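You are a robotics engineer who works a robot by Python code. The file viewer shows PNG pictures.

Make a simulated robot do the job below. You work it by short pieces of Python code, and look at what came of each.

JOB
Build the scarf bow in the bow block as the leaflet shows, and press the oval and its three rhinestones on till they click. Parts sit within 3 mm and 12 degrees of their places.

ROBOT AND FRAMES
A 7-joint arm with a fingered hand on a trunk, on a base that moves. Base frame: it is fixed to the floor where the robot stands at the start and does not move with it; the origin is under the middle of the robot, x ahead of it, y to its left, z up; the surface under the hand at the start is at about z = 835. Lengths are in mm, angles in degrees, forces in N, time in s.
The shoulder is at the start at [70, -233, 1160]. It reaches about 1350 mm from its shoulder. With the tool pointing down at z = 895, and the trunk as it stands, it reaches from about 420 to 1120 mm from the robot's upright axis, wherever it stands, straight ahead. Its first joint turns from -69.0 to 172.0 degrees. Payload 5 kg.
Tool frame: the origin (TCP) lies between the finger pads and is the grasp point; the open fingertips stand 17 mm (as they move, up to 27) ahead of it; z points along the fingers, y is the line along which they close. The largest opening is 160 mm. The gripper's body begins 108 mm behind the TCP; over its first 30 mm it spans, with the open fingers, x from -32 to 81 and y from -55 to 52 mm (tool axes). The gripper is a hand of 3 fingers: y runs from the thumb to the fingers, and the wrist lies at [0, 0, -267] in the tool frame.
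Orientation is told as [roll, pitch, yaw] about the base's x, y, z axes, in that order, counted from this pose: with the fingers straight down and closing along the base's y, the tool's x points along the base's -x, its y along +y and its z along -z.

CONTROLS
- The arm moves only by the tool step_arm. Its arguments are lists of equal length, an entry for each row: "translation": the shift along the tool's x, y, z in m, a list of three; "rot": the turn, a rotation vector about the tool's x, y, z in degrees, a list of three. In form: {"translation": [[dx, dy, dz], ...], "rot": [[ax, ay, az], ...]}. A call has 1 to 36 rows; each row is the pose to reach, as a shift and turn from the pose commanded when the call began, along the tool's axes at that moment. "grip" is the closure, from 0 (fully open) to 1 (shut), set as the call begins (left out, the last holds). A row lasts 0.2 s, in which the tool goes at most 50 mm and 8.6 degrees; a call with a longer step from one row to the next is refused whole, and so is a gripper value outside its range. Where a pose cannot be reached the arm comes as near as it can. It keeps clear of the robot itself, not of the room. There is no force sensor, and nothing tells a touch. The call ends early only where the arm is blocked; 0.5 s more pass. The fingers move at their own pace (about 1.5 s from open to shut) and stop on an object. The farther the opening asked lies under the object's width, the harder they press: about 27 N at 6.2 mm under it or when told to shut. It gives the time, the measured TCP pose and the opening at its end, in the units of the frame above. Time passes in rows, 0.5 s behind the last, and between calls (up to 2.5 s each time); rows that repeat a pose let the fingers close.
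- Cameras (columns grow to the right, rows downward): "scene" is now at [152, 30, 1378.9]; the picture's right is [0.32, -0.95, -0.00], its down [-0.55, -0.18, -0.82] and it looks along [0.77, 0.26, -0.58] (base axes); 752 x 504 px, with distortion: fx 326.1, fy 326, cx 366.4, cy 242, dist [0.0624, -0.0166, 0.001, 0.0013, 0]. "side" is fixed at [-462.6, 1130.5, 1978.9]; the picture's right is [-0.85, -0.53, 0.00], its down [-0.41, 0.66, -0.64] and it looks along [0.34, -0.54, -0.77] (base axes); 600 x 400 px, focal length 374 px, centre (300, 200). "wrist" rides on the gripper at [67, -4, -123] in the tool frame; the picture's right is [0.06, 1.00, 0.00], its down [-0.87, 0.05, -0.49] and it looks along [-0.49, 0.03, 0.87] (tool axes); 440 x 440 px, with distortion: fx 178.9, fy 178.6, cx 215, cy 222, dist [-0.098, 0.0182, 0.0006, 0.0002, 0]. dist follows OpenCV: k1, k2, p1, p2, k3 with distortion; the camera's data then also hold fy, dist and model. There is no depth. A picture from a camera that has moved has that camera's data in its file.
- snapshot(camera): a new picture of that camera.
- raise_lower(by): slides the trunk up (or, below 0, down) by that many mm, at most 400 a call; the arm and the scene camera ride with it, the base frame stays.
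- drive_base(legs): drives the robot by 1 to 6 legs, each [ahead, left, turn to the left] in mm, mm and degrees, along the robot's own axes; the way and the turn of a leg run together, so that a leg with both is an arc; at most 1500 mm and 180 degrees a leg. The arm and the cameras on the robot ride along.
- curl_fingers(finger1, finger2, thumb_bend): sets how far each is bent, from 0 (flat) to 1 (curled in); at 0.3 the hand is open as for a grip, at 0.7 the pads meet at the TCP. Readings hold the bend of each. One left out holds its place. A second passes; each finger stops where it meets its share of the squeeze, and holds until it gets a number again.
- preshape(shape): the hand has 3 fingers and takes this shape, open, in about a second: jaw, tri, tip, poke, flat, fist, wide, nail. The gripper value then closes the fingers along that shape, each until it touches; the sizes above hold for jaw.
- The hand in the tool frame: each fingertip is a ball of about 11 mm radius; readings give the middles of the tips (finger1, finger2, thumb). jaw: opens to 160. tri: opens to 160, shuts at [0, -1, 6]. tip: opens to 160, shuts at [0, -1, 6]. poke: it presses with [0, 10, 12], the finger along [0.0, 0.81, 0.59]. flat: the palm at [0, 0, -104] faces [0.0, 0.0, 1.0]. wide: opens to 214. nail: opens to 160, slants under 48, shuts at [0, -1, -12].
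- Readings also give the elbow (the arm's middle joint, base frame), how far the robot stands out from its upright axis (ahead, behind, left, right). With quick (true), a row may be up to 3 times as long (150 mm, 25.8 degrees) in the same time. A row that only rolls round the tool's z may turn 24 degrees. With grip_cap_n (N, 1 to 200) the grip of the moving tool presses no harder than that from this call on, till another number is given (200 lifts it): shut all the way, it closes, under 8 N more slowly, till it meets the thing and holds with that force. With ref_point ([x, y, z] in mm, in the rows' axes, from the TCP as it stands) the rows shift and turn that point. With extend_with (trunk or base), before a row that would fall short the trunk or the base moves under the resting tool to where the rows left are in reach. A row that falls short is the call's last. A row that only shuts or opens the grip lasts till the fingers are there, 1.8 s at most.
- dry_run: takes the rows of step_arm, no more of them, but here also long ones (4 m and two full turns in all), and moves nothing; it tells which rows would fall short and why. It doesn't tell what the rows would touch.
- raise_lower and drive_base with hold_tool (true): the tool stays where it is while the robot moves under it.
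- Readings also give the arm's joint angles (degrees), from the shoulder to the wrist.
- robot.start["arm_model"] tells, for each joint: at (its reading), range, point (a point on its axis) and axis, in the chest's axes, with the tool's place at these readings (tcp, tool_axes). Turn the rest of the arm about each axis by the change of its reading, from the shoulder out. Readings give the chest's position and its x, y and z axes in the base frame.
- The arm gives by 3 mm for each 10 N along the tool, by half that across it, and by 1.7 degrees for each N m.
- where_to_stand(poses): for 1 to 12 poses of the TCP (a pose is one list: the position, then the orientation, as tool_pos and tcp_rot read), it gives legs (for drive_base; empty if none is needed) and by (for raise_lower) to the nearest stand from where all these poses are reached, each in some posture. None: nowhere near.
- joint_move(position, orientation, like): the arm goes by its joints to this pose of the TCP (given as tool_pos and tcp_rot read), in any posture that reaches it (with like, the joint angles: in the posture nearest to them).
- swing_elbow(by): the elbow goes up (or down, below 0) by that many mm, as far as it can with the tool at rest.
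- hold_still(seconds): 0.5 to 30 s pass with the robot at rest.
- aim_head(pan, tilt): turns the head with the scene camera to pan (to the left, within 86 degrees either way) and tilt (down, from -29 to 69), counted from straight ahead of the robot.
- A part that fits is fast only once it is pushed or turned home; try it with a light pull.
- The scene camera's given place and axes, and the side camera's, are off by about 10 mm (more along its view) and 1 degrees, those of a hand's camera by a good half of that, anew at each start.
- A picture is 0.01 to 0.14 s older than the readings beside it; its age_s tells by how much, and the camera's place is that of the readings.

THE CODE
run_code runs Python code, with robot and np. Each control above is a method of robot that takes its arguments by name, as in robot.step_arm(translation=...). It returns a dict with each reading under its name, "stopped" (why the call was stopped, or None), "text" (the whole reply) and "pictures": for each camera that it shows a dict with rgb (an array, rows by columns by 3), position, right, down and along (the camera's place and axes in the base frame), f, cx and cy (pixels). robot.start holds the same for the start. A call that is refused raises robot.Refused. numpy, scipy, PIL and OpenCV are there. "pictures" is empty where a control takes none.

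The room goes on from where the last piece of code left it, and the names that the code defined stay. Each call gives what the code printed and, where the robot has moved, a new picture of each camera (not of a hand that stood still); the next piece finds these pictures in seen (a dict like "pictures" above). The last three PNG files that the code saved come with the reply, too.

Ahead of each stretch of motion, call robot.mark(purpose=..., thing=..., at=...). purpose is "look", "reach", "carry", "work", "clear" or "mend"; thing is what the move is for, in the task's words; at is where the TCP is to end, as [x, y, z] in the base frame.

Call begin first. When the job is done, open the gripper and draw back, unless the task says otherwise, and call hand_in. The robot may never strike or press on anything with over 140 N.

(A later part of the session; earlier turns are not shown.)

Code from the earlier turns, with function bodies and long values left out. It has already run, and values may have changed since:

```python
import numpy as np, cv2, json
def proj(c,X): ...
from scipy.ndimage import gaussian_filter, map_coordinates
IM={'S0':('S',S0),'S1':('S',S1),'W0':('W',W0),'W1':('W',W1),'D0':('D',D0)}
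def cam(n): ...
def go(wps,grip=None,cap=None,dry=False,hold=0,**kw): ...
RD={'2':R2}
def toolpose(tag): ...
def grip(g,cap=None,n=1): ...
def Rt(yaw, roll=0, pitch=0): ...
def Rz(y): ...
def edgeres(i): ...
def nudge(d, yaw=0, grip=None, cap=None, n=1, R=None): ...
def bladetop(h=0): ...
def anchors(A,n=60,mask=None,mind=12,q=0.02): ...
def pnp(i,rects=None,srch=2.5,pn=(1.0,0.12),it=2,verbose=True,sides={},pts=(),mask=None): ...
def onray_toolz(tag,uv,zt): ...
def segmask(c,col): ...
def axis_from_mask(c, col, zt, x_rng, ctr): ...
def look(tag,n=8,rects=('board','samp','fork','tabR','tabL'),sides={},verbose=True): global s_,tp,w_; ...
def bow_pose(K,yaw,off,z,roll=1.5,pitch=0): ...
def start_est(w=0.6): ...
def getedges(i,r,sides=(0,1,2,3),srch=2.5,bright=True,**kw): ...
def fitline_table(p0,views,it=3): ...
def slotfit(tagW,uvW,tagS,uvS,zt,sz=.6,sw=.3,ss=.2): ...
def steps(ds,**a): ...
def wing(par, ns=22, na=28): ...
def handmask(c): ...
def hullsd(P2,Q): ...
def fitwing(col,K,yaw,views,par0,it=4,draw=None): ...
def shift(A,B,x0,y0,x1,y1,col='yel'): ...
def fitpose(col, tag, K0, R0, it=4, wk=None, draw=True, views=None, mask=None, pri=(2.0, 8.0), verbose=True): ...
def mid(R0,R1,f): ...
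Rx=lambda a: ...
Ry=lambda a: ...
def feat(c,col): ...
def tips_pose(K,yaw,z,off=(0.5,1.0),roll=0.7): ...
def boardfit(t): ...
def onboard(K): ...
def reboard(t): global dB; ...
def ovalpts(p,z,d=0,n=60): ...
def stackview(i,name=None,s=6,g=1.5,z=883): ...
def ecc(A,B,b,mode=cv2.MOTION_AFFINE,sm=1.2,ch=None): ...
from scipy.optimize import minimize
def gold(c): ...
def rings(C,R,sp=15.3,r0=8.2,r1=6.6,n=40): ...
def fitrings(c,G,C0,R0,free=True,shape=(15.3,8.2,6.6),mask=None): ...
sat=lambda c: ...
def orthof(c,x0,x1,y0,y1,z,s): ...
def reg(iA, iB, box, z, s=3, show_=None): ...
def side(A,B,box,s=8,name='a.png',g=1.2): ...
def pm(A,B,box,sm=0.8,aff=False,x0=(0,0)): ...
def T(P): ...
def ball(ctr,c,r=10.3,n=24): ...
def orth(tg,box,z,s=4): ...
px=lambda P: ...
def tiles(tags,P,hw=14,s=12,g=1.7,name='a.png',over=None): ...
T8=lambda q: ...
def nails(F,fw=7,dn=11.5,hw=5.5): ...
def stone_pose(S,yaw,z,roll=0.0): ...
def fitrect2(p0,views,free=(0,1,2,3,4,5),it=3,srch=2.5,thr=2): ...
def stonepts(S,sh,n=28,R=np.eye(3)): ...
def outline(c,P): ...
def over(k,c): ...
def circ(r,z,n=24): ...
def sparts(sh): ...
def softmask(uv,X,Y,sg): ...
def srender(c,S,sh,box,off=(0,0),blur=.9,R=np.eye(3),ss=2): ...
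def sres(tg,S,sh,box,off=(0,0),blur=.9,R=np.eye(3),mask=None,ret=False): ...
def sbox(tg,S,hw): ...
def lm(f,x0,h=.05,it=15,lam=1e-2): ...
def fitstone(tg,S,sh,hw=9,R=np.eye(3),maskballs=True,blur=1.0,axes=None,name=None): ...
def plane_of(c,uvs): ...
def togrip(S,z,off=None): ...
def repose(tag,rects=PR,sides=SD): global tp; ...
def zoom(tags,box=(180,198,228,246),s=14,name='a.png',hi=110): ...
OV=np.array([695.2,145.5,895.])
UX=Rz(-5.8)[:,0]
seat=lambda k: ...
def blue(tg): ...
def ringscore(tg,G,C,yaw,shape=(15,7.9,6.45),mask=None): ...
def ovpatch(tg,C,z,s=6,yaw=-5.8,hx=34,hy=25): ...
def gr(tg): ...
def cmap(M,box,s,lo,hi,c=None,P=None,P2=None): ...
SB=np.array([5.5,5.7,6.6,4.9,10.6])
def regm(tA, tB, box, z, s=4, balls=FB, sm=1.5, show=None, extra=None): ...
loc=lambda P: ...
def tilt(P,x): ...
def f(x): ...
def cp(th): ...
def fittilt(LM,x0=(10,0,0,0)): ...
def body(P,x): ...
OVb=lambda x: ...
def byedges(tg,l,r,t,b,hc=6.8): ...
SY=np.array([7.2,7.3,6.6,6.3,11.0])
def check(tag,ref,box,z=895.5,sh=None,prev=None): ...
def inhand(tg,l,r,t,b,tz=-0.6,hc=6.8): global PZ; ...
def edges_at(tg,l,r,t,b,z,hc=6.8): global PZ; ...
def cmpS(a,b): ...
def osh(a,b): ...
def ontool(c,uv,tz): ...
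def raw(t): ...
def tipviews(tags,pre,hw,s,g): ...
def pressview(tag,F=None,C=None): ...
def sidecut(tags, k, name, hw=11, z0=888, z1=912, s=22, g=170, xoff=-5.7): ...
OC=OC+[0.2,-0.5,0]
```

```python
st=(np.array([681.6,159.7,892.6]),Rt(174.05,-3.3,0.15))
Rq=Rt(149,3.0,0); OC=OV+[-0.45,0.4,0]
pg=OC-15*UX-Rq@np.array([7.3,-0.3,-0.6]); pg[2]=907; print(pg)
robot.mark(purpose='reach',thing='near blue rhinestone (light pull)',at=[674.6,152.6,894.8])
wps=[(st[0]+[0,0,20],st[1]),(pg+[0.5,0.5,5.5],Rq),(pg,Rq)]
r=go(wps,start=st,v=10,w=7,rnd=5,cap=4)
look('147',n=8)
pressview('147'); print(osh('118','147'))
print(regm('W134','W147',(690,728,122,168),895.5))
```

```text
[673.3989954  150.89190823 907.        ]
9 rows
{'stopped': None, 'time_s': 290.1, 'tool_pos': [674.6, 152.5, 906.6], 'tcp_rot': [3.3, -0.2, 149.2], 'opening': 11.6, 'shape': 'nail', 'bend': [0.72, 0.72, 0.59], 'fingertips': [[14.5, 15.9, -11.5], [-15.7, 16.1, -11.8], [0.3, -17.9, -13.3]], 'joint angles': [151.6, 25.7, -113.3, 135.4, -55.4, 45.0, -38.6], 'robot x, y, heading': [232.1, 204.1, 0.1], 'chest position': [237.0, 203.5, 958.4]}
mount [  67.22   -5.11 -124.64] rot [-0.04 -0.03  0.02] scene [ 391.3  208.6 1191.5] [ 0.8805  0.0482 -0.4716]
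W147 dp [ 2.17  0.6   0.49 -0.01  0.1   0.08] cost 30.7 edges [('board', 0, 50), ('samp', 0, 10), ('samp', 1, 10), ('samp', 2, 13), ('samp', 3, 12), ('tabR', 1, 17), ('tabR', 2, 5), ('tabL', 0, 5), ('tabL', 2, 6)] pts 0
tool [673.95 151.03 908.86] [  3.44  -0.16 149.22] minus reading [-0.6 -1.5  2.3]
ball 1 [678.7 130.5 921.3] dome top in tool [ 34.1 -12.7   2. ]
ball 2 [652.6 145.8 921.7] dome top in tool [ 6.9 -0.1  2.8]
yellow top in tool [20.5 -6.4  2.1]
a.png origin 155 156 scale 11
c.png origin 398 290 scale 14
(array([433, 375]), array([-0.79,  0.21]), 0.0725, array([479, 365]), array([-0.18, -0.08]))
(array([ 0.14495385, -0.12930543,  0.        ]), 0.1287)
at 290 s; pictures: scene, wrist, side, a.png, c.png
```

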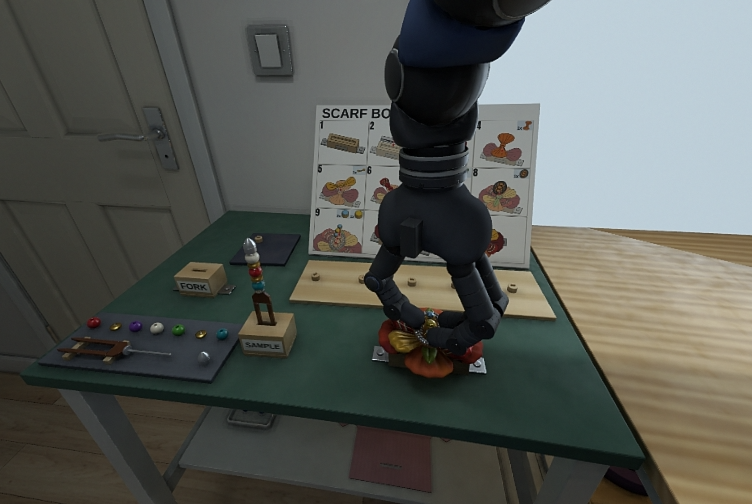

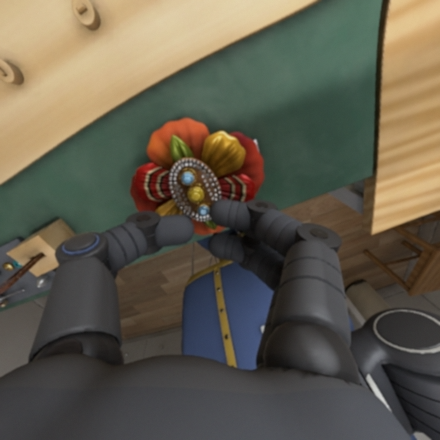

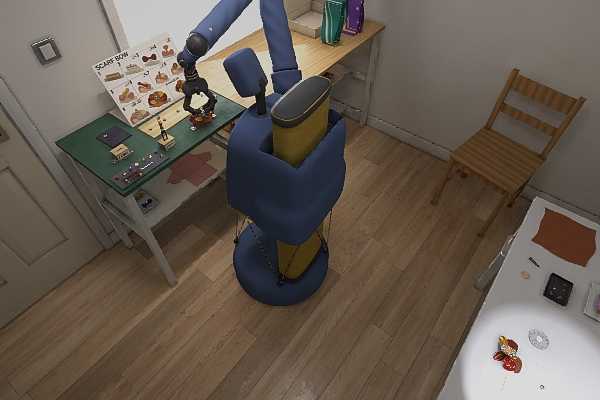

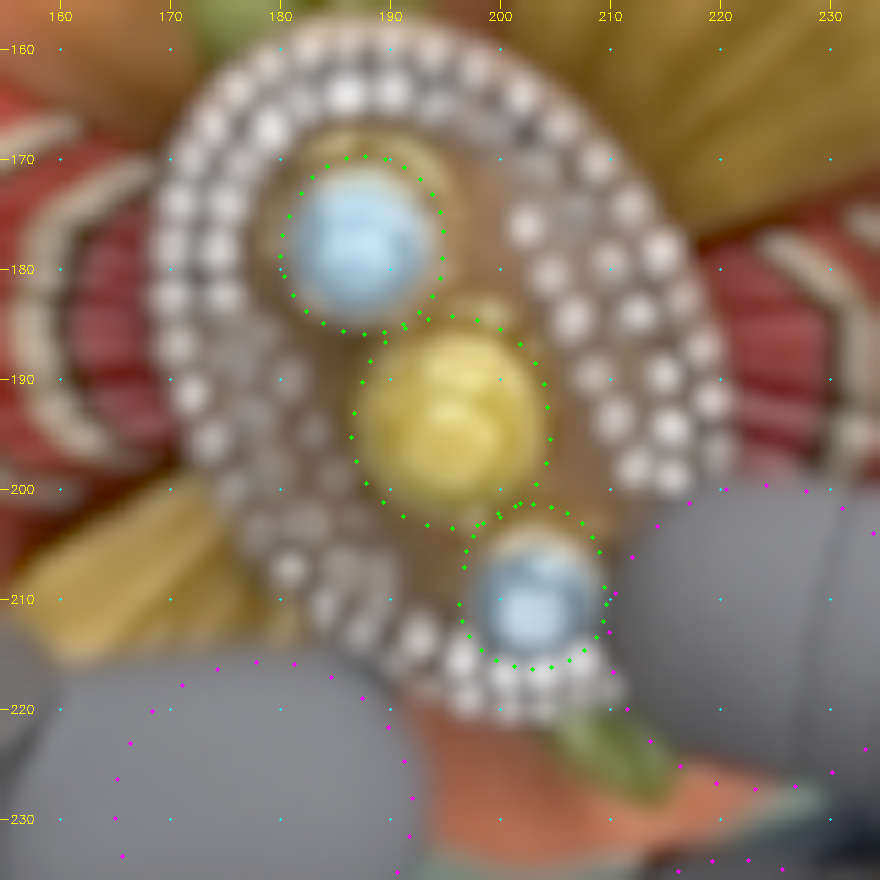

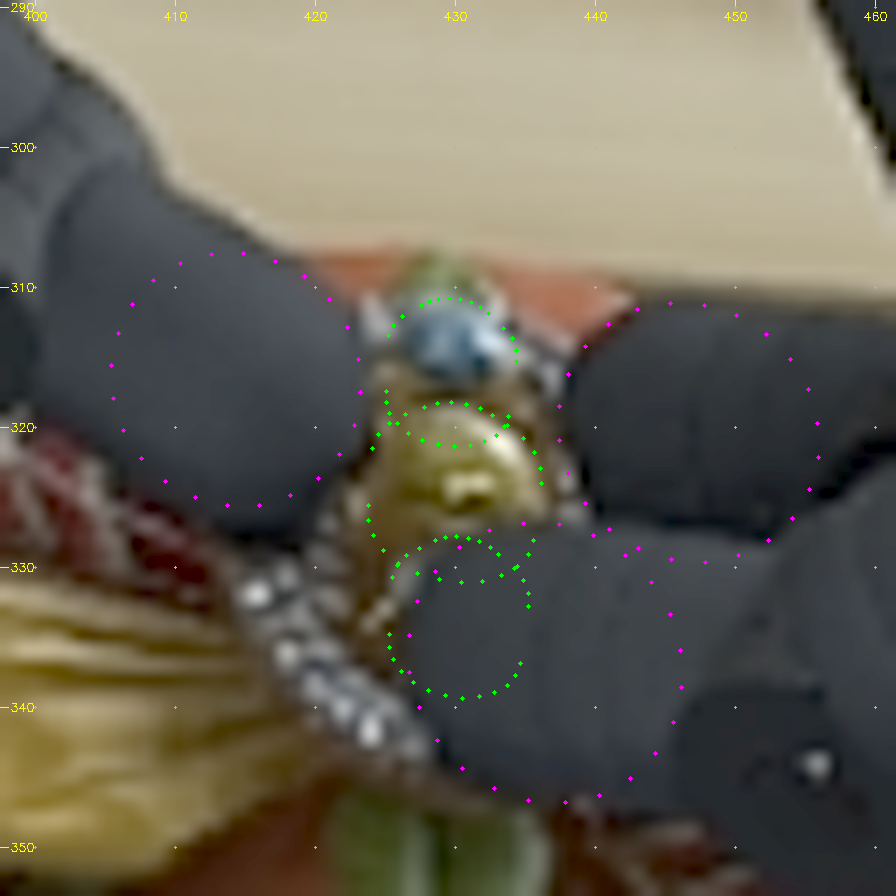

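```python
r=steps([[0,0,-4],[0,0,-9],[0,0,-11.8]])
look('148',n=8)
pressview('148'); print(osh('118','148'),raw('147'),raw('148'))
print(regm('W137','W148',(690,728,122,168),895.5))
def szoom(tags,box=(412,302,448,346),s=15,name='b.png',hi=170):
    zoom(['S'+t for t in tags],box=box,s=s,name=name,hi=hi)
szoom(['137','148'])
```

```text
{'stopped': None, 'time_s': 291.0, 'tool_pos': [674.2, 152.4, 894.6], 'tcp_rot': [3.5, -0.3, 149.3], 'opening': 11.6, 'shape': 'nail', 'bend': [0.72, 0.72, 0.59], 'fingertips': [[14.5, 15.9, -11.5], [-15.7, 16.1, -11.8], [0.3, -17.9, -13.3]], 'joint angles': [151.0, 25.4, -113.9, 136.3, -54.5, 43.5, -37.8], 'robot x, y, heading': [232.1, 204.1, 0.1], 'chest position': [237.3, 203.5, 958.3]}
mount [  66.38   -3.18 -123.57] rot [-0.15  0.14 -0.09] scene [ 391.7  208.6 1191.4] [ 0.8804  0.0482 -0.4718]
W148 dp [ 1.62  0.31 -0.2   0.03  0.03 -0.01] cost 31.4 edges [('board', 0, 45), ('samp', 0, 13), ('samp', 1, 17), ('samp', 2, 9), ('samp', 3, 11), ('tabR', 1, 13), ('tabR', 2, 4), ('tabL', 0, 4), ('tabL', 2, 4)] pts 0
tool [673.15 150.27 896.13] [ 3.4300e+00 -1.1000e-01  1.4919e+02] minus reading [-1.  -2.1  1.5]
ball 1 [677.8 129.8 908.5] dome top in tool [ 34.4 -13.  -10.7]
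ball 2 [651.8 145.1 908.9] dome top in tool [ 7.2 -0.4 -9.9]
yellow top in tool [ 20.8  -6.7 -10.6]
a.png origin 153 162 scale 11
c.png origin 398 290 scale 14
(array([433, 375]), array([-0.93,  0.26]), 0.104, array([479, 365]), array([-0.17, -0.25])) [675.75569204 152.8360923  908.84037274] [674.00900933 151.70238687 895.73786747]
(array([0.3057408 , 0.05830886, 0.        ]), 0.1153)
at 291 s; pictures: scene, wrist, side, a.png, c.png, b.png
```

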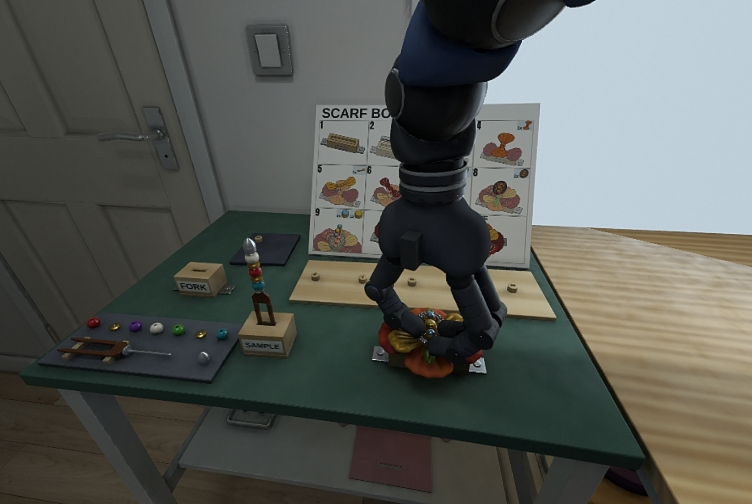

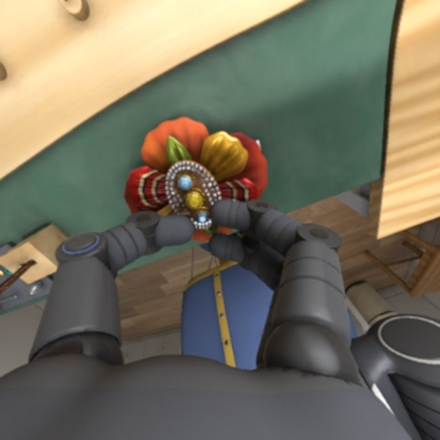

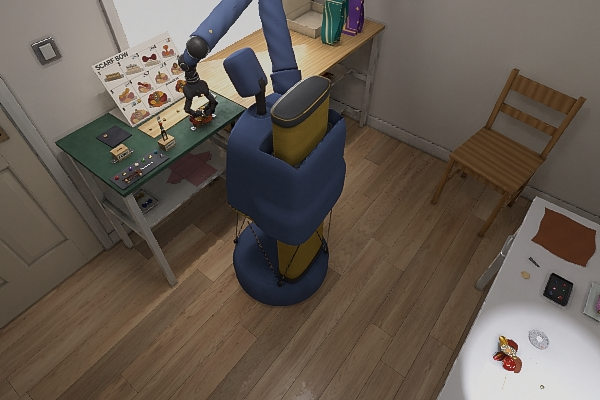

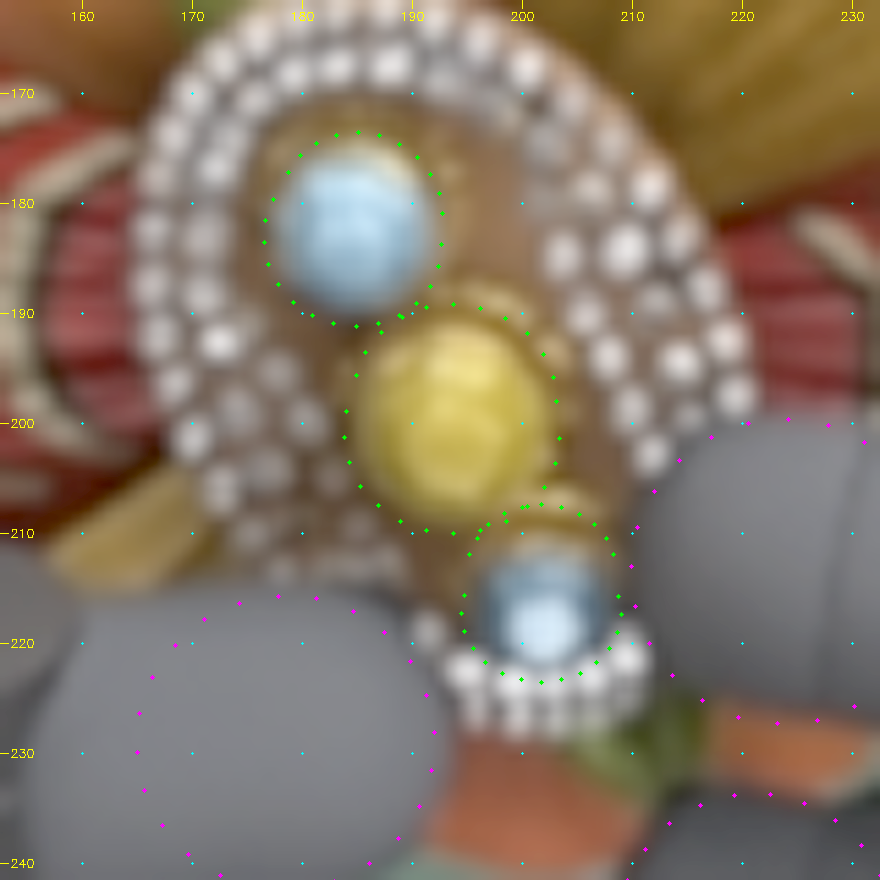

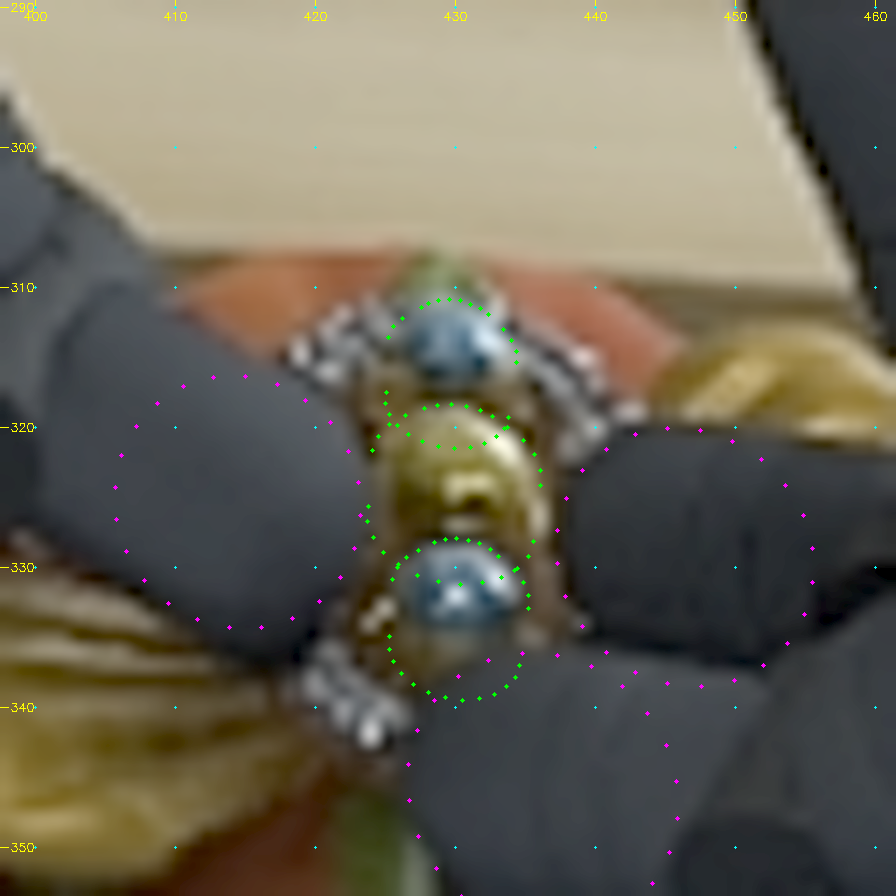

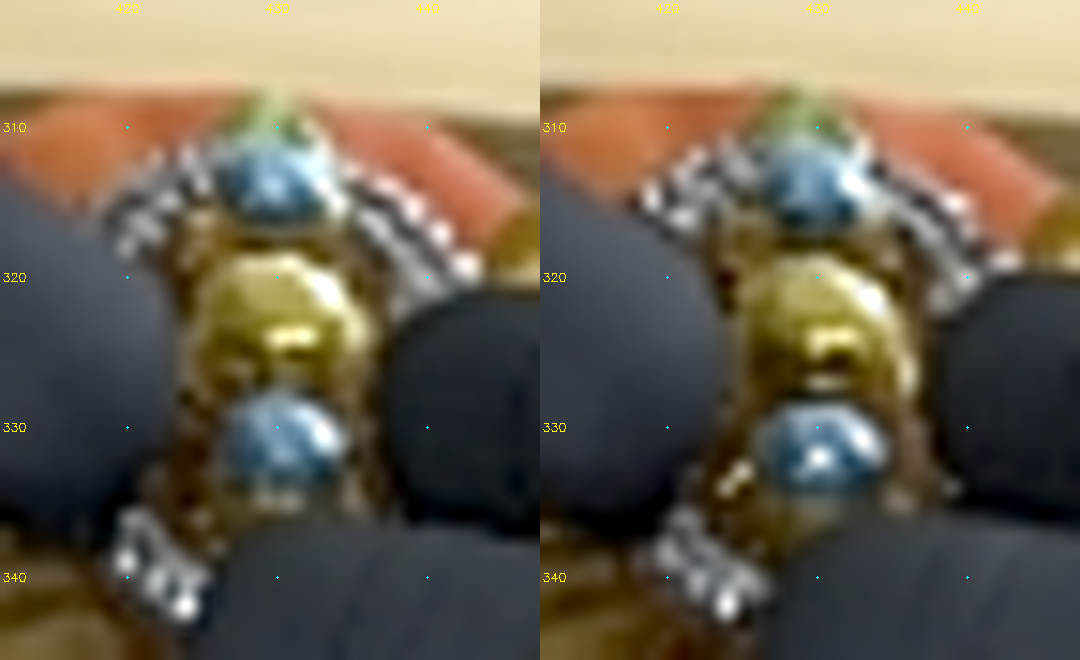

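```python
robot.mark(purpose='work',thing='near blue rhinestone (light pull)',at=[674.2,152.4,896.6])
r=grip(1.0,4)
look('149',n=6)
print(osh('118','149'),raw('149'))
zoom(['W148','W149'],box=(170,164,226,236),s=11,name='a.png',hi=150)
szoom(['148','149'])
```

```text
{'stopped': None, 'time_s': 292.1, 'tool_pos': [674.1, 152.5, 894.8], 'tcp_rot': [3.4, -0.3, 149.3], 'opening': 0.4, 'shape': 'nail', 'bend': [0.74, 0.75, 0.85], 'fingertips': [[15.0, 10.4, -11.4], [-14.9, 8.8, -13.0], [-0.5, -12.6, -13.3]], 'joint angles': [151.0, 25.4, -114.0, 136.3, -54.5, 43.5, -37.8], 'robot x, y, heading': [232.1, 204.1, 0.1], 'chest position': [237.1, 203.6, 958.3]}
mount [  66.43   -3.31 -123.56] rot [-0.16  0.1  -0.09] scene [ 391.4  208.7 1191.4] [ 0.8805  0.0482 -0.4716]
W149 dp [ 1.65  0.38 -0.22  0.02  0.05 -0.01] cost 17.8 edges [('board', 0, 45), ('samp', 0, 14), ('samp', 1, 18), ('samp', 2, 11), ('samp', 3, 11), ('tabR', 0, 8), ('tabR', 1, 16), ('tabR', 2, 4)] pts 0
tool [673.03 150.32 896.37] [ 3.3900e+00 -1.1000e-01  1.4922e+02] minus reading [-1.1 -2.2  1.6]
(array([433, 375]), array([-1.51,  1.77]), 0.1105, array([479, 365]), array([-0.13,  0.06])) [673.98079171 151.78643587 895.91736587]
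at 292 s; pictures: scene, wrist, side, a.png, b.png
```

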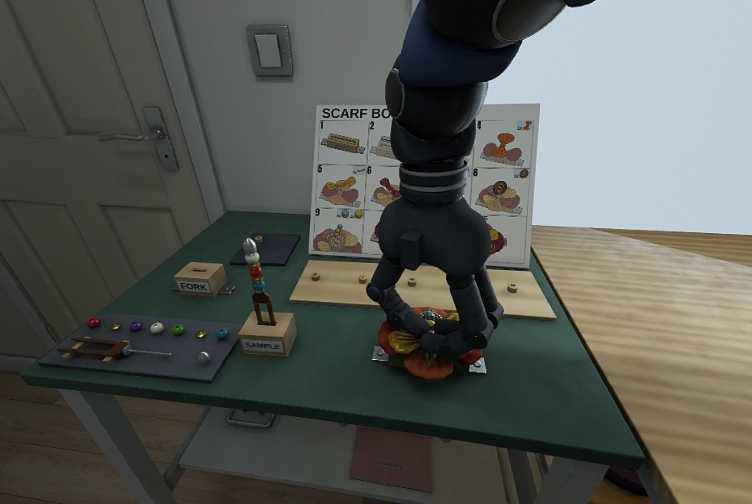

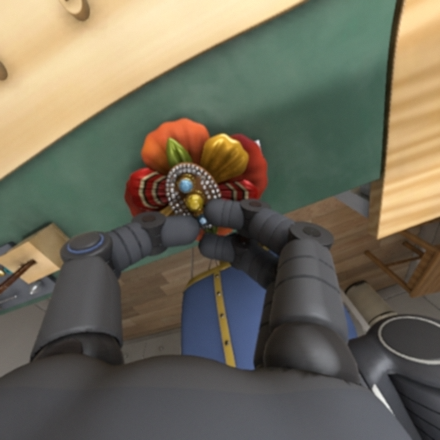

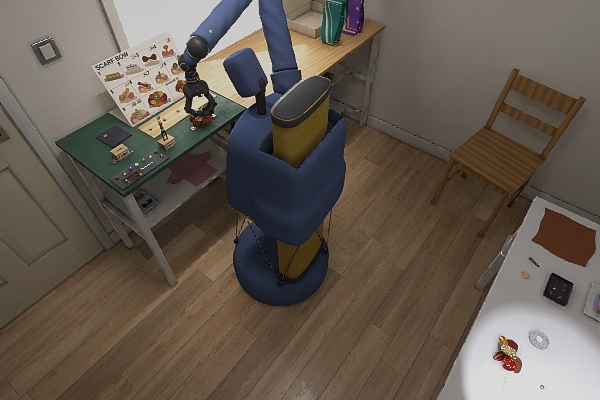

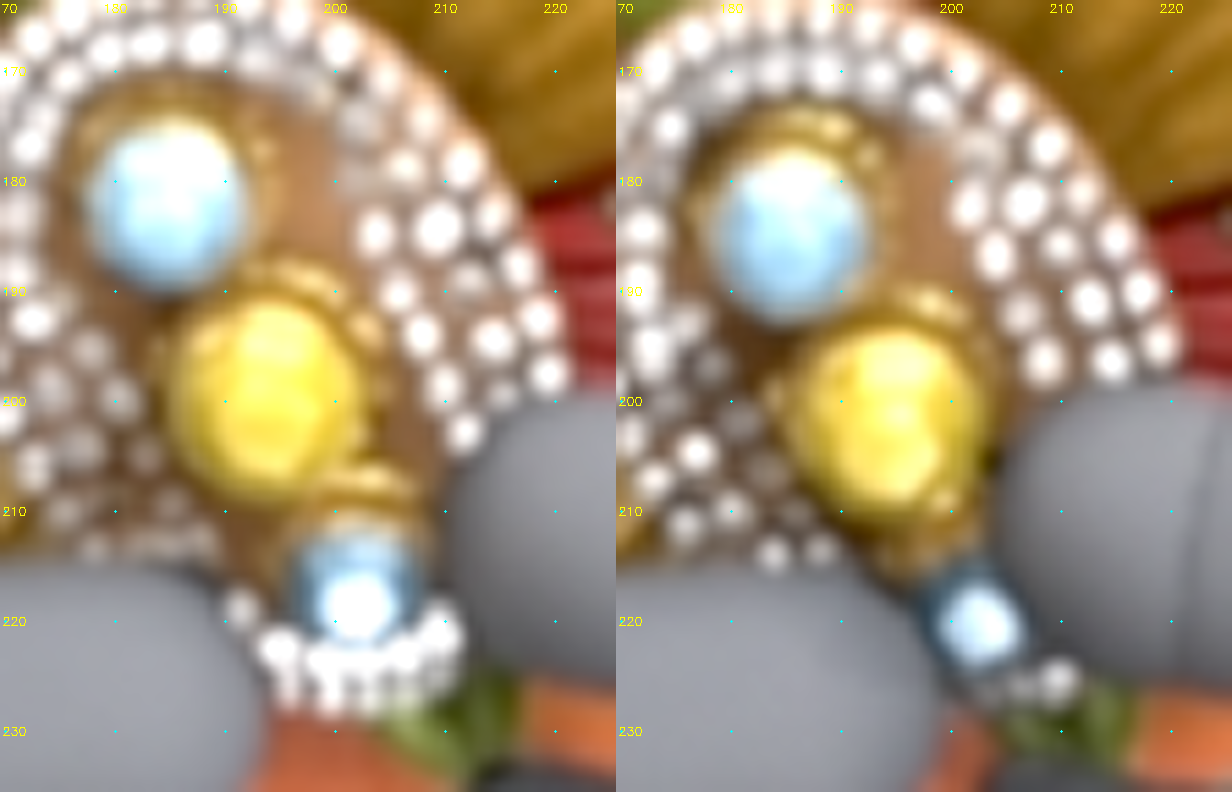

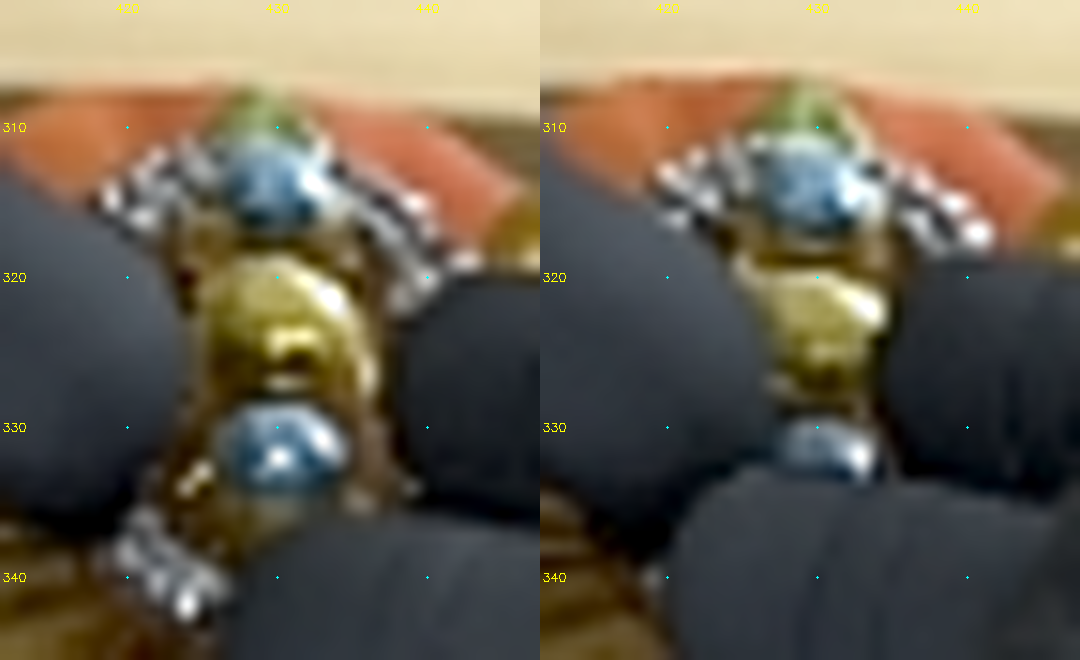

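```python
r=steps([[0.2,0,1.2],[0.4,0,2.5]])
look('150',n=6)
print(osh('118','150'),raw('150'))
zoom(['W149','W150'],box=(170,164,226,236),s=11,name='a.png',hi=150)
szoom(['148','149','150'],box=(385,298,475,384),s=7)
```

```text
{'stopped': None, 'time_s': 292.8, 'tool_pos': [673.4, 152.1, 895.5], 'tcp_rot': [3.4, -0.3, 149.3], 'opening': 0.2, 'shape': 'nail', 'bend': [0.74, 0.76, 0.61], 'fingertips': [[15.0, 10.4, -11.4], [-14.6, 7.0, -12.9], [-0.5, -12.6, -13.3]], 'joint angles': [151.1, 25.5, -113.9, 136.2, -54.5, 43.7, -37.9], 'robot x, y, heading': [232.1, 204.1, 0.1], 'chest position': [237.0, 203.6, 958.3]}
mount [  67.95   -3.77 -125.3 ] rot [-0.05  0.09 -0.04] scene [ 391.4  208.7 1191.4] [ 0.8805  0.0482 -0.4716]
W150 dp [1.39 0.64 1.1  0.01 0.13 0.02] cost 35.2 edges [('board', 0, 45), ('samp', 0, 14), ('samp', 1, 18), ('samp', 2, 11), ('samp', 3, 11), ('tabR', 0, 5), ('tabR', 1, 14), ('tabR', 2, 4), ('tabL', 0, 4), ('tabL', 2, 6)] pts 0
tool [672.92 150.14 897.91] [  3.46  -0.23 149.27] minus reading [-0.5 -2.   2.4]
(array([433, 375]), array([-1.18,  1.47]), 0.1079, array([479, 365]), array([-0.19, -0.02])) [674.67794621 151.18613301 898.44300767]
at 293 s; pictures: scene, wrist, side, a.png, b.png
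```

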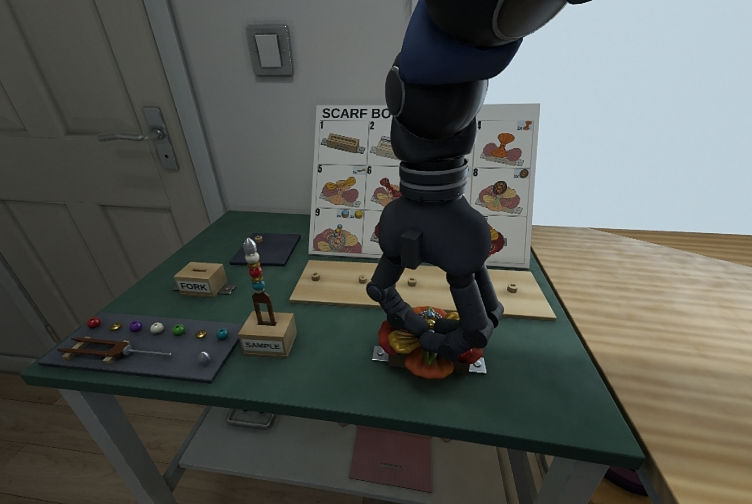

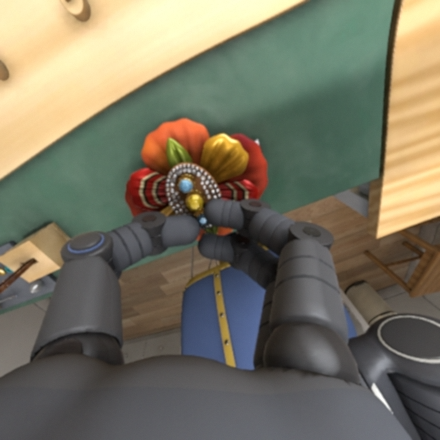

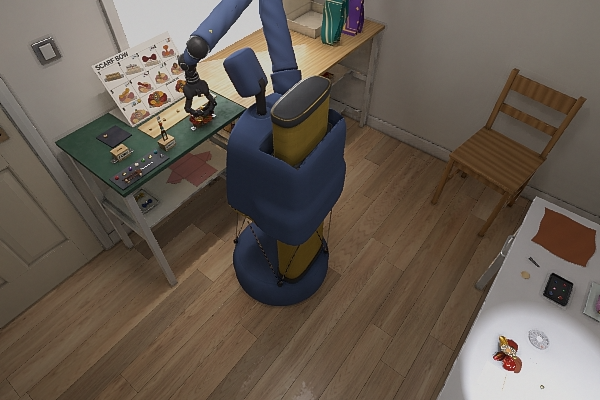

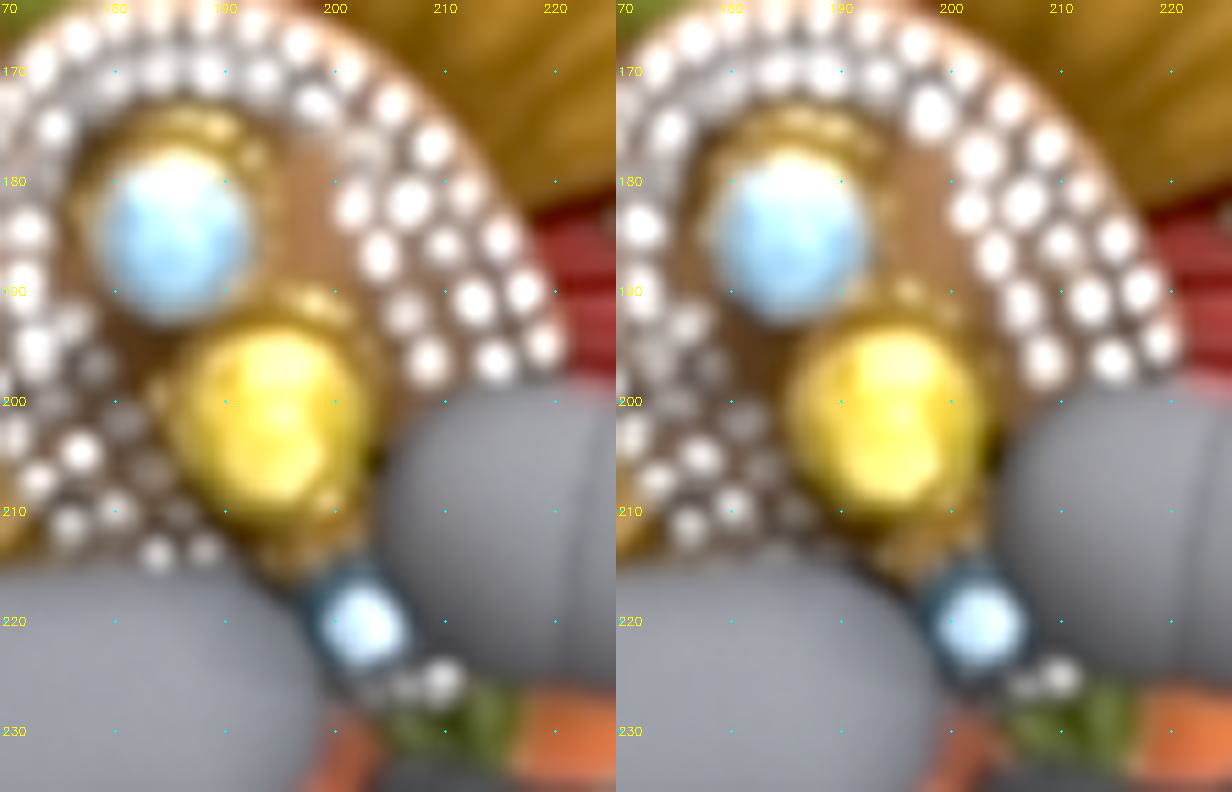

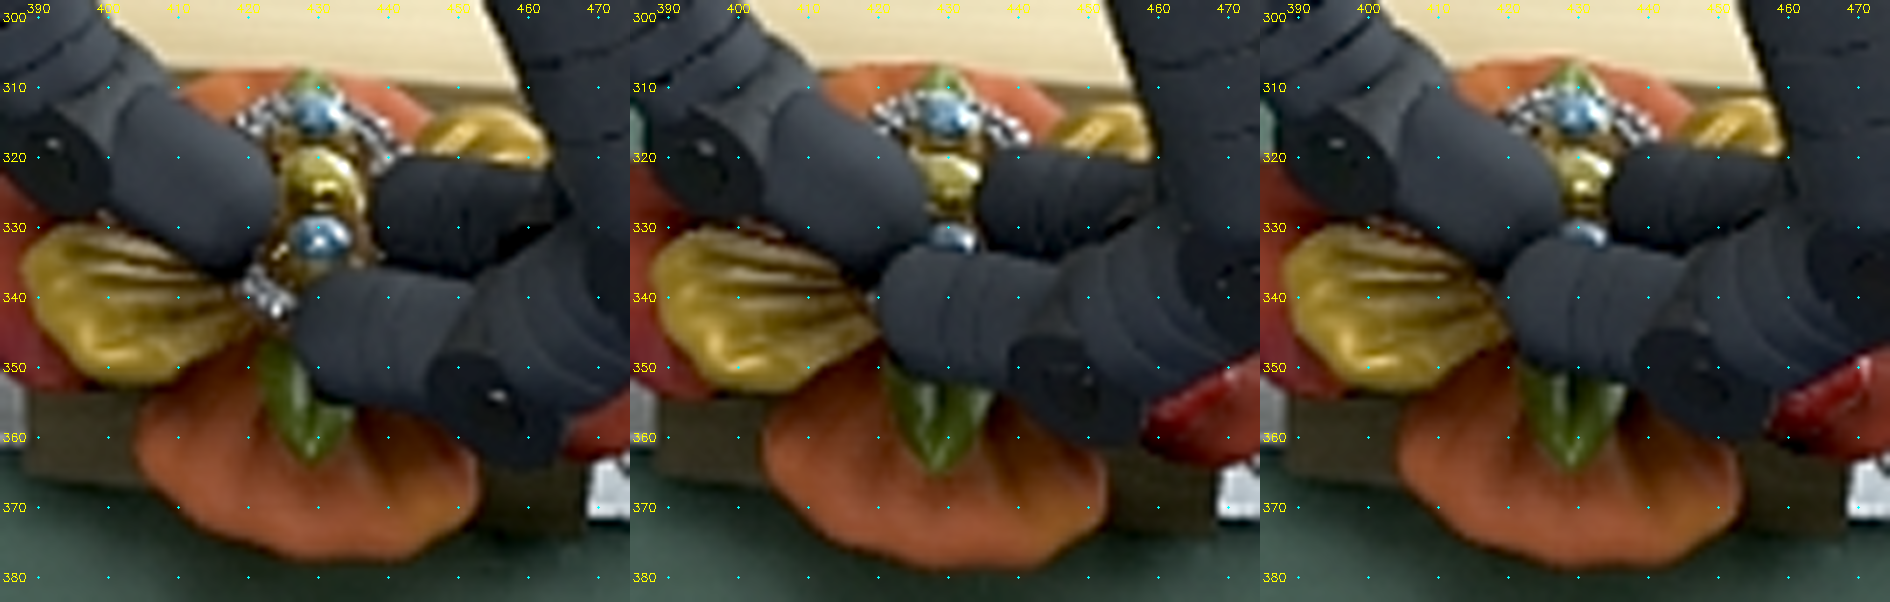

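```python
def pulltest(a,b):
    A,B=IM['S'+a][1],IM['S'+b][1]
    for nm,bb in(('hand',(385,215,455,250)),('bolt',(372,346,388,362)),('sample',(240,335,285,356)),('orange near',(412,368,448,382)),('yellow bow',(388,338,408,355)),('red left',(376,325,388,345))):
        print('S',nm,pm(A,B,bb)[0],end='; ')
    print()
    A,B=IM['W'+a][1],IM['W'+b][1]
    for nm,bb in(('bow',(135,120,260,195)),('board',(10,5,120,110))):
        print('W',nm,pm(A,B,bb,aff=True)[0])
pulltest('149','150')
```

```text
S hand [ 0.009 -1.332]; S bolt [ 0.097 -0.052]; S sample [0.048 0.01 ]; S orange near [ 0.345 -0.345]; S yellow bow [ 0.222 -0.181]; S red left [ 0.104 -0.15 ]; 
W bow [-0.035 -0.059 -0.001  0.004 -0.005  0.   ]
W board [ 0.834  0.302 -0.01  -0.007  0.003 -0.008]
at 293 s; pictures: none, as the robot has not moved
```

```python
def reg_mask(A,B,mk,aff,x0=(0,0),pre=None,sm=0.8):
    fa=cv2.GaussianBlur(np.log(A['f32']+10).astype(np.float32),(0,0),sm); fb=cv2.GaussianBlur(np.log(B['f32']+10).astype(np.float32),(0,0),sm)
    yy,xx=np.nonzero(mk); cx,cy=xx.mean(),yy.mean(); a=fa[yy,xx]; a=a-a.mean(0); X,Y=(xx.astype(float),yy.astype(float)) if pre is None else pre(xx,yy)
    def W(p,x,y,X,Y):
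        return (X+p[0]+((p[2]*(x-cx)+p[3]*(y-cy))/20 if aff else 0),Y+p[1]+((p[4]*(x-cx)+p[5]*(y-cy))/20 if aff else 0))
    def f(p):
        x,y=W(p,xx,yy,X,Y); b=np.stack([map_coordinates(fb[...,k],[y,x],order=3,prefilter=False) for k in range(3)],1); b=b-b.mean(0)
        return np.mean(np.sqrt((b*np.sum(a*b)/np.sum(b*b)-a)**2+.03**2))
    s=minimize(f,np.r_[x0,np.zeros(4 if aff else 0)],method='Powell',options=dict(xtol=1e-3,ftol=1e-6))
    return s.x,(lambda x,y:W(s.x,x,y,x,y)),s.fun
def polymask(c,P,shape,grow=0):
    m=np.zeros(shape[:2],np.uint8); cv2.fillConvexPoly(m,np.round(proj(c,outline(c,P))).astype(np.int32),1)
    if grow>0: m=cv2.dilate(m,np.ones((2*grow+1,)*2,np.uint8))
    if grow<0: m=cv2.erode(m,np.ones((-2*grow+1,)*2,np.uint8))
    return m>0
def sink(pre,a,b,C=None):
    C=OC if C is None else C
    A,B=IM[pre+a][1],IM[pre+b][1]; c=cam(pre+a); sh=A['f32'].shape
    ov=polymask(c,ovalpts([C[0],C[1],-5.8,30,21],894.),sh,1); st=[polymask(c,C+15*k*UX+np.vstack(sparts(s_)),sh,0) for k,s_ in((1,SB),(0,SY),(-1,SB))]
    fm=np.zeros(sh[:2],bool)
    for t in(a,b):
        p,R=toolpose(t)
        for k,q in enumerate(RD[t]['fingertips']):
            sg=-1 if k==2 else 1; q=np.array(q,float)
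            fm|=polymask(cam(pre+t),np.vstack([ball(p+R@(q+d*np.array([0,sg*.9,-.42])),cam(pre+t),r=12.5) for d in(0,30)]),sh,1)
    allst=cv2.dilate((st[0]|st[1]|st[2]).astype(np.uint8),np.ones((5,5),np.uint8))>0
    x0=proj(cam(pre+b),C)-proj(c,C)
    p,Wp,f=reg_mask(A,B,ov&~allst&~fm,True,x0); print(pre,a,b,'oval',np.round(p,2),round(f,3))
    for k,m in zip((1,0,-1),st):
        q,_,f=reg_mask(A,B,m&~fm,False,(0,0),Wp); P=C+15*k*UX+[0,0,7]; J=proj(c,P-[0,0,1])-proj(c,P)
        print('  stone',k,'shift px',np.round(q,2),'-> sink mm %.2f'%(q@J/(J@J)),'fit',round(f,3),'n',(m&~fm).sum())
for pre in'WS':
    sink(pre,'137','148'); sink(pre,'136','148'); sink(pre,'134','147'); sink(pre,'149','150')
```

```text
W 137 148 oval [-0.83 -0.06  0.01  0.21 -0.11 -0.08] 0.102
  stone 1 shift px [ 0.22 -0.69] -> sink mm 1.58 fit 0.07 n 256
  stone 0 shift px [-0.11 -0.76] -> sink mm 1.38 fit 0.085 n 365
  stone -1 shift px [ 0.  -0.4] -> sink mm 0.66 fit 0.085 n 167
W 136 148 oval [-0.74  0.02 -0.05  0.11 -0.06 -0.09] 0.107
  stone 1 shift px [ 0.21 -0.55] -> sink mm 1.29 fit 0.062 n 252
  stone 0 shift px [ 0.13 -0.75] -> sink mm 1.40 fit 0.098 n 348
  stone -1 shift px [-0.69 -1.1 ] -> sink mm 1.79 fit 0.116 n 52
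W 134 147 oval [ 0.79 -2.18 -0.44  0.03  0.15 -0.44] 0.121
  stone 1 shift px [ 0.69 -0.45] -> sink mm 1.52 fit 0.083 n 222
  stone 0 shift px [0.71 0.32] -> sink mm -0.49 fit 0.109 n 319
  stone -1 shift px [ 2.09 -3.12] -> sink mm 5.74 fit 0.173 n 89
W 149 150 oval [ 0.03 -0.   -0.04  0.09 -0.04 -0.08] 0.066
  stone 1 shift px [-0.01 -0.03] -> sink mm 0.07 fit 0.063 n 255
  stone 0 shift px [-0.09  0.07] -> sink mm -0.14 fit 0.066 n 333
  stone -1 shift px [-0.47  0.02] -> sink mm -0.04 fit 0.053 n 28
S 137 148 oval [-0.22 -0.4   0.35  0.47 -0.65  0.06] 0.072
  stone 1 shift px [0.12 0.94] -> sink mm 1.52 fit 0.069 n 97
  stone 0 shift px [0.06 1.06] -> sink mm 1.70 fit 0.087 n 102
  stone -1 shift px [0.19 1.28] -> sink mm 2.01 fit 0.087 n 38
S 136 148 oval [-0.35 -0.06  2.22 -2.97 -0.68  5.73] 0.051
  stone 1 shift px [ 0.6  -0.37] -> sink mm -0.71 fit 0.146 n 90
  stone 0 shift px [ 0.58 -1.52] -> sink mm -2.55 fit 0.092 n 32
  stone -1 shift px [-1.59 -0.31] -> sink mm -0.24 fit 0.031 n 2
S 134 147 oval [ -1.    -0.56  -4.43  -3.73 -16.78   7.32] 0.06
  stone 1 shift px [ 5.14 -0.48] -> sink mm -1.59 fit 0.201 n 42
  stone 0 shift px [-0.72 -0.26] -> sink mm -0.31 fit 0.147 n 9
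code249:3: RuntimeWarning: Mean of empty slice.
  yy,xx=np.nonzero(mk); cx,cy=xx.mean(),yy.mean(); a=fa[yy,xx]; a=a-a.mean(0); X,Y=(xx.astype(float),yy.astype(float)) if pre is None else pre(xx,yy)
numpy/_core/_methods.py:144: RuntimeWarning: invalid value encountered in scalar divide
  ret = ret.dtype.type(ret / rcount)
numpy/_core/_methods.py:136: RuntimeWarning: invalid value encountered in divide
  ret = um.true_divide(
code249:7: RuntimeWarning: Mean of empty slice.
  x,y=W(p,xx,yy,X,Y); b=np.stack([map_coordinates(fb[...,k],[y,x],order=3,prefilter=False) for k in range(3)],1); b=b-b.mean(0)
numpy/_core/fromnumeric.py:3860: RuntimeWarning: Mean of empty slice.
  return _methods._mean(a, axis=axis, dtype=dtype,
numpy/_core/_methods.py:144: RuntimeWarning: invalid value encountered in divide
  ret = ret.dtype.type(ret / rcount)
  stone -1 shift px [nan nan] -> sink mm nan fit nan n 0
S 149 150 oval [ 0.08 -1.04 -1.15 -0.84 -0.35  0.33] 0.042
  stone 1 shift px [0.03 0.51] -> sink mm 0.83 fit 0.09 n 63
  stone 0 shift px [-1.34 -0.02] -> sink mm 0.17 fit 0.09 n 8
  stone -1 shift px [nan nan] -> sink mm nan fit nan n 0
at 293 s; pictures: none, as the robot has not moved
```

```python
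robot.mark(purpose='clear',thing='scarf bow',at=[674.2,152.4,894.8])
r=steps([[0.1,0,-1.3],[0.2,0,-2.5]])
r=grip(0.925)
look('151',n=6)
print(osh('118','151'),raw('151'))
pressview('151')
sink('W','148','151'); sink('S','148','151')
```

```text
{'stopped': None, 'time_s': 293.6, 'tool_pos': [675.4, 152.1, 894.8], 'tcp_rot': [3.4, -0.3, 149.3], 'opening': 0.2, 'shape': 'nail', 'bend': [0.75, 0.76, 0.85], 'fingertips': [[15.4, 8.7, -11.8], [-14.6, 7.0, -12.9], [-0.2, -12.3, -14.6]], 'joint angles': [151.0, 25.4, -114.0, 136.2, -54.6, 43.5, -38.0], 'robot x, y, heading': [232.1, 204.1, 0.1], 'chest position': [237.1, 203.6, 958.3]}
{'stopped': None, 'time_s': 295.0, 'tool_pos': [675.3, 152.2, 894.7], 'tcp_rot': [3.4, -0.3, 149.3], 'opening': 11.5, 'shape': 'nail', 'bend': [0.72, 0.72, 0.58], 'fingertips': [[15.0, 16.1, -11.3], [-15.4, 15.8, -12.1], [0.3, -17.8, -14.5]], 'joint angles': [151.0, 25.4, -114.0, 136.2, -54.6, 43.5, -38.0], 'robot x, y, heading': [232.1, 204.1, 0.1], 'chest position': [237.0, 203.6, 958.3]}
mount [  65.53   -3.23 -123.75] rot [-0.2   0.18  0.  ] scene [ 391.4  208.7 1191.5] [ 0.8805  0.0482 -0.4716]
W151 dp [ 1.75  0.27 -0.22  0.06  0.07  0.07] cost 26.7 edges [('board', 0, 45), ('samp', 0, 12), ('samp', 1, 17), ('samp', 2, 12), ('samp', 3, 12), ('tabR', 1, 16), ('tabR', 2, 4), ('tabL', 0, 4)] pts 0
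tool [673.68 150.34 896.33] [ 3.320e+00 -4.000e-02  1.492e+02] minus reading [-1.6 -1.9  1.6]
(array([433, 375]), array([-0.84,  0.66]), 0.0996, array([479, 365]), array([-0.17, -0.06])) [674.54882568 152.03004883 895.95906144]
ball 1 [678.7 129.4 908.5] dome top in tool [ 34.  -12.7 -10.5]
ball 2 [652.7 145.3 909.3] dome top in tool [ 6.8 -0.1 -9.7]
yellow top in tool [ 20.4  -6.4 -10.4]
a.png origin 154 162 scale 11
c.png origin 398 290 scale 14
W 148 151 oval [ 0.59  1.01 -0.16 -0.07  0.02 -0.21] 0.1
  stone 1 shift px [ 0.05 -0.03] -> sink mm 0.10 fit 0.062 n 251
  stone 0 shift px [0.15 0.23] -> sink mm -0.41 fit 0.07 n 357
  stone -1 shift px [0.11 0.25] -> sink mm -0.42 fit 0.072 n 173
S 148 151 oval [ 0.02  0.12  1.44 -0.2   1.2  -0.06] 0.06
  stone 1 shift px [-0.51 -0.24] -> sink mm -0.32 fit 0.09 n 91
  stone 0 shift px [-0.13 -0.08] -> sink mm -0.10 fit 0.091 n 102
  stone -1 shift px [ 0.02 -0.1 ] -> sink mm -0.16 fit 0.105 n 43
at 295 s; pictures: scene, wrist, side, a.png, c.png
```

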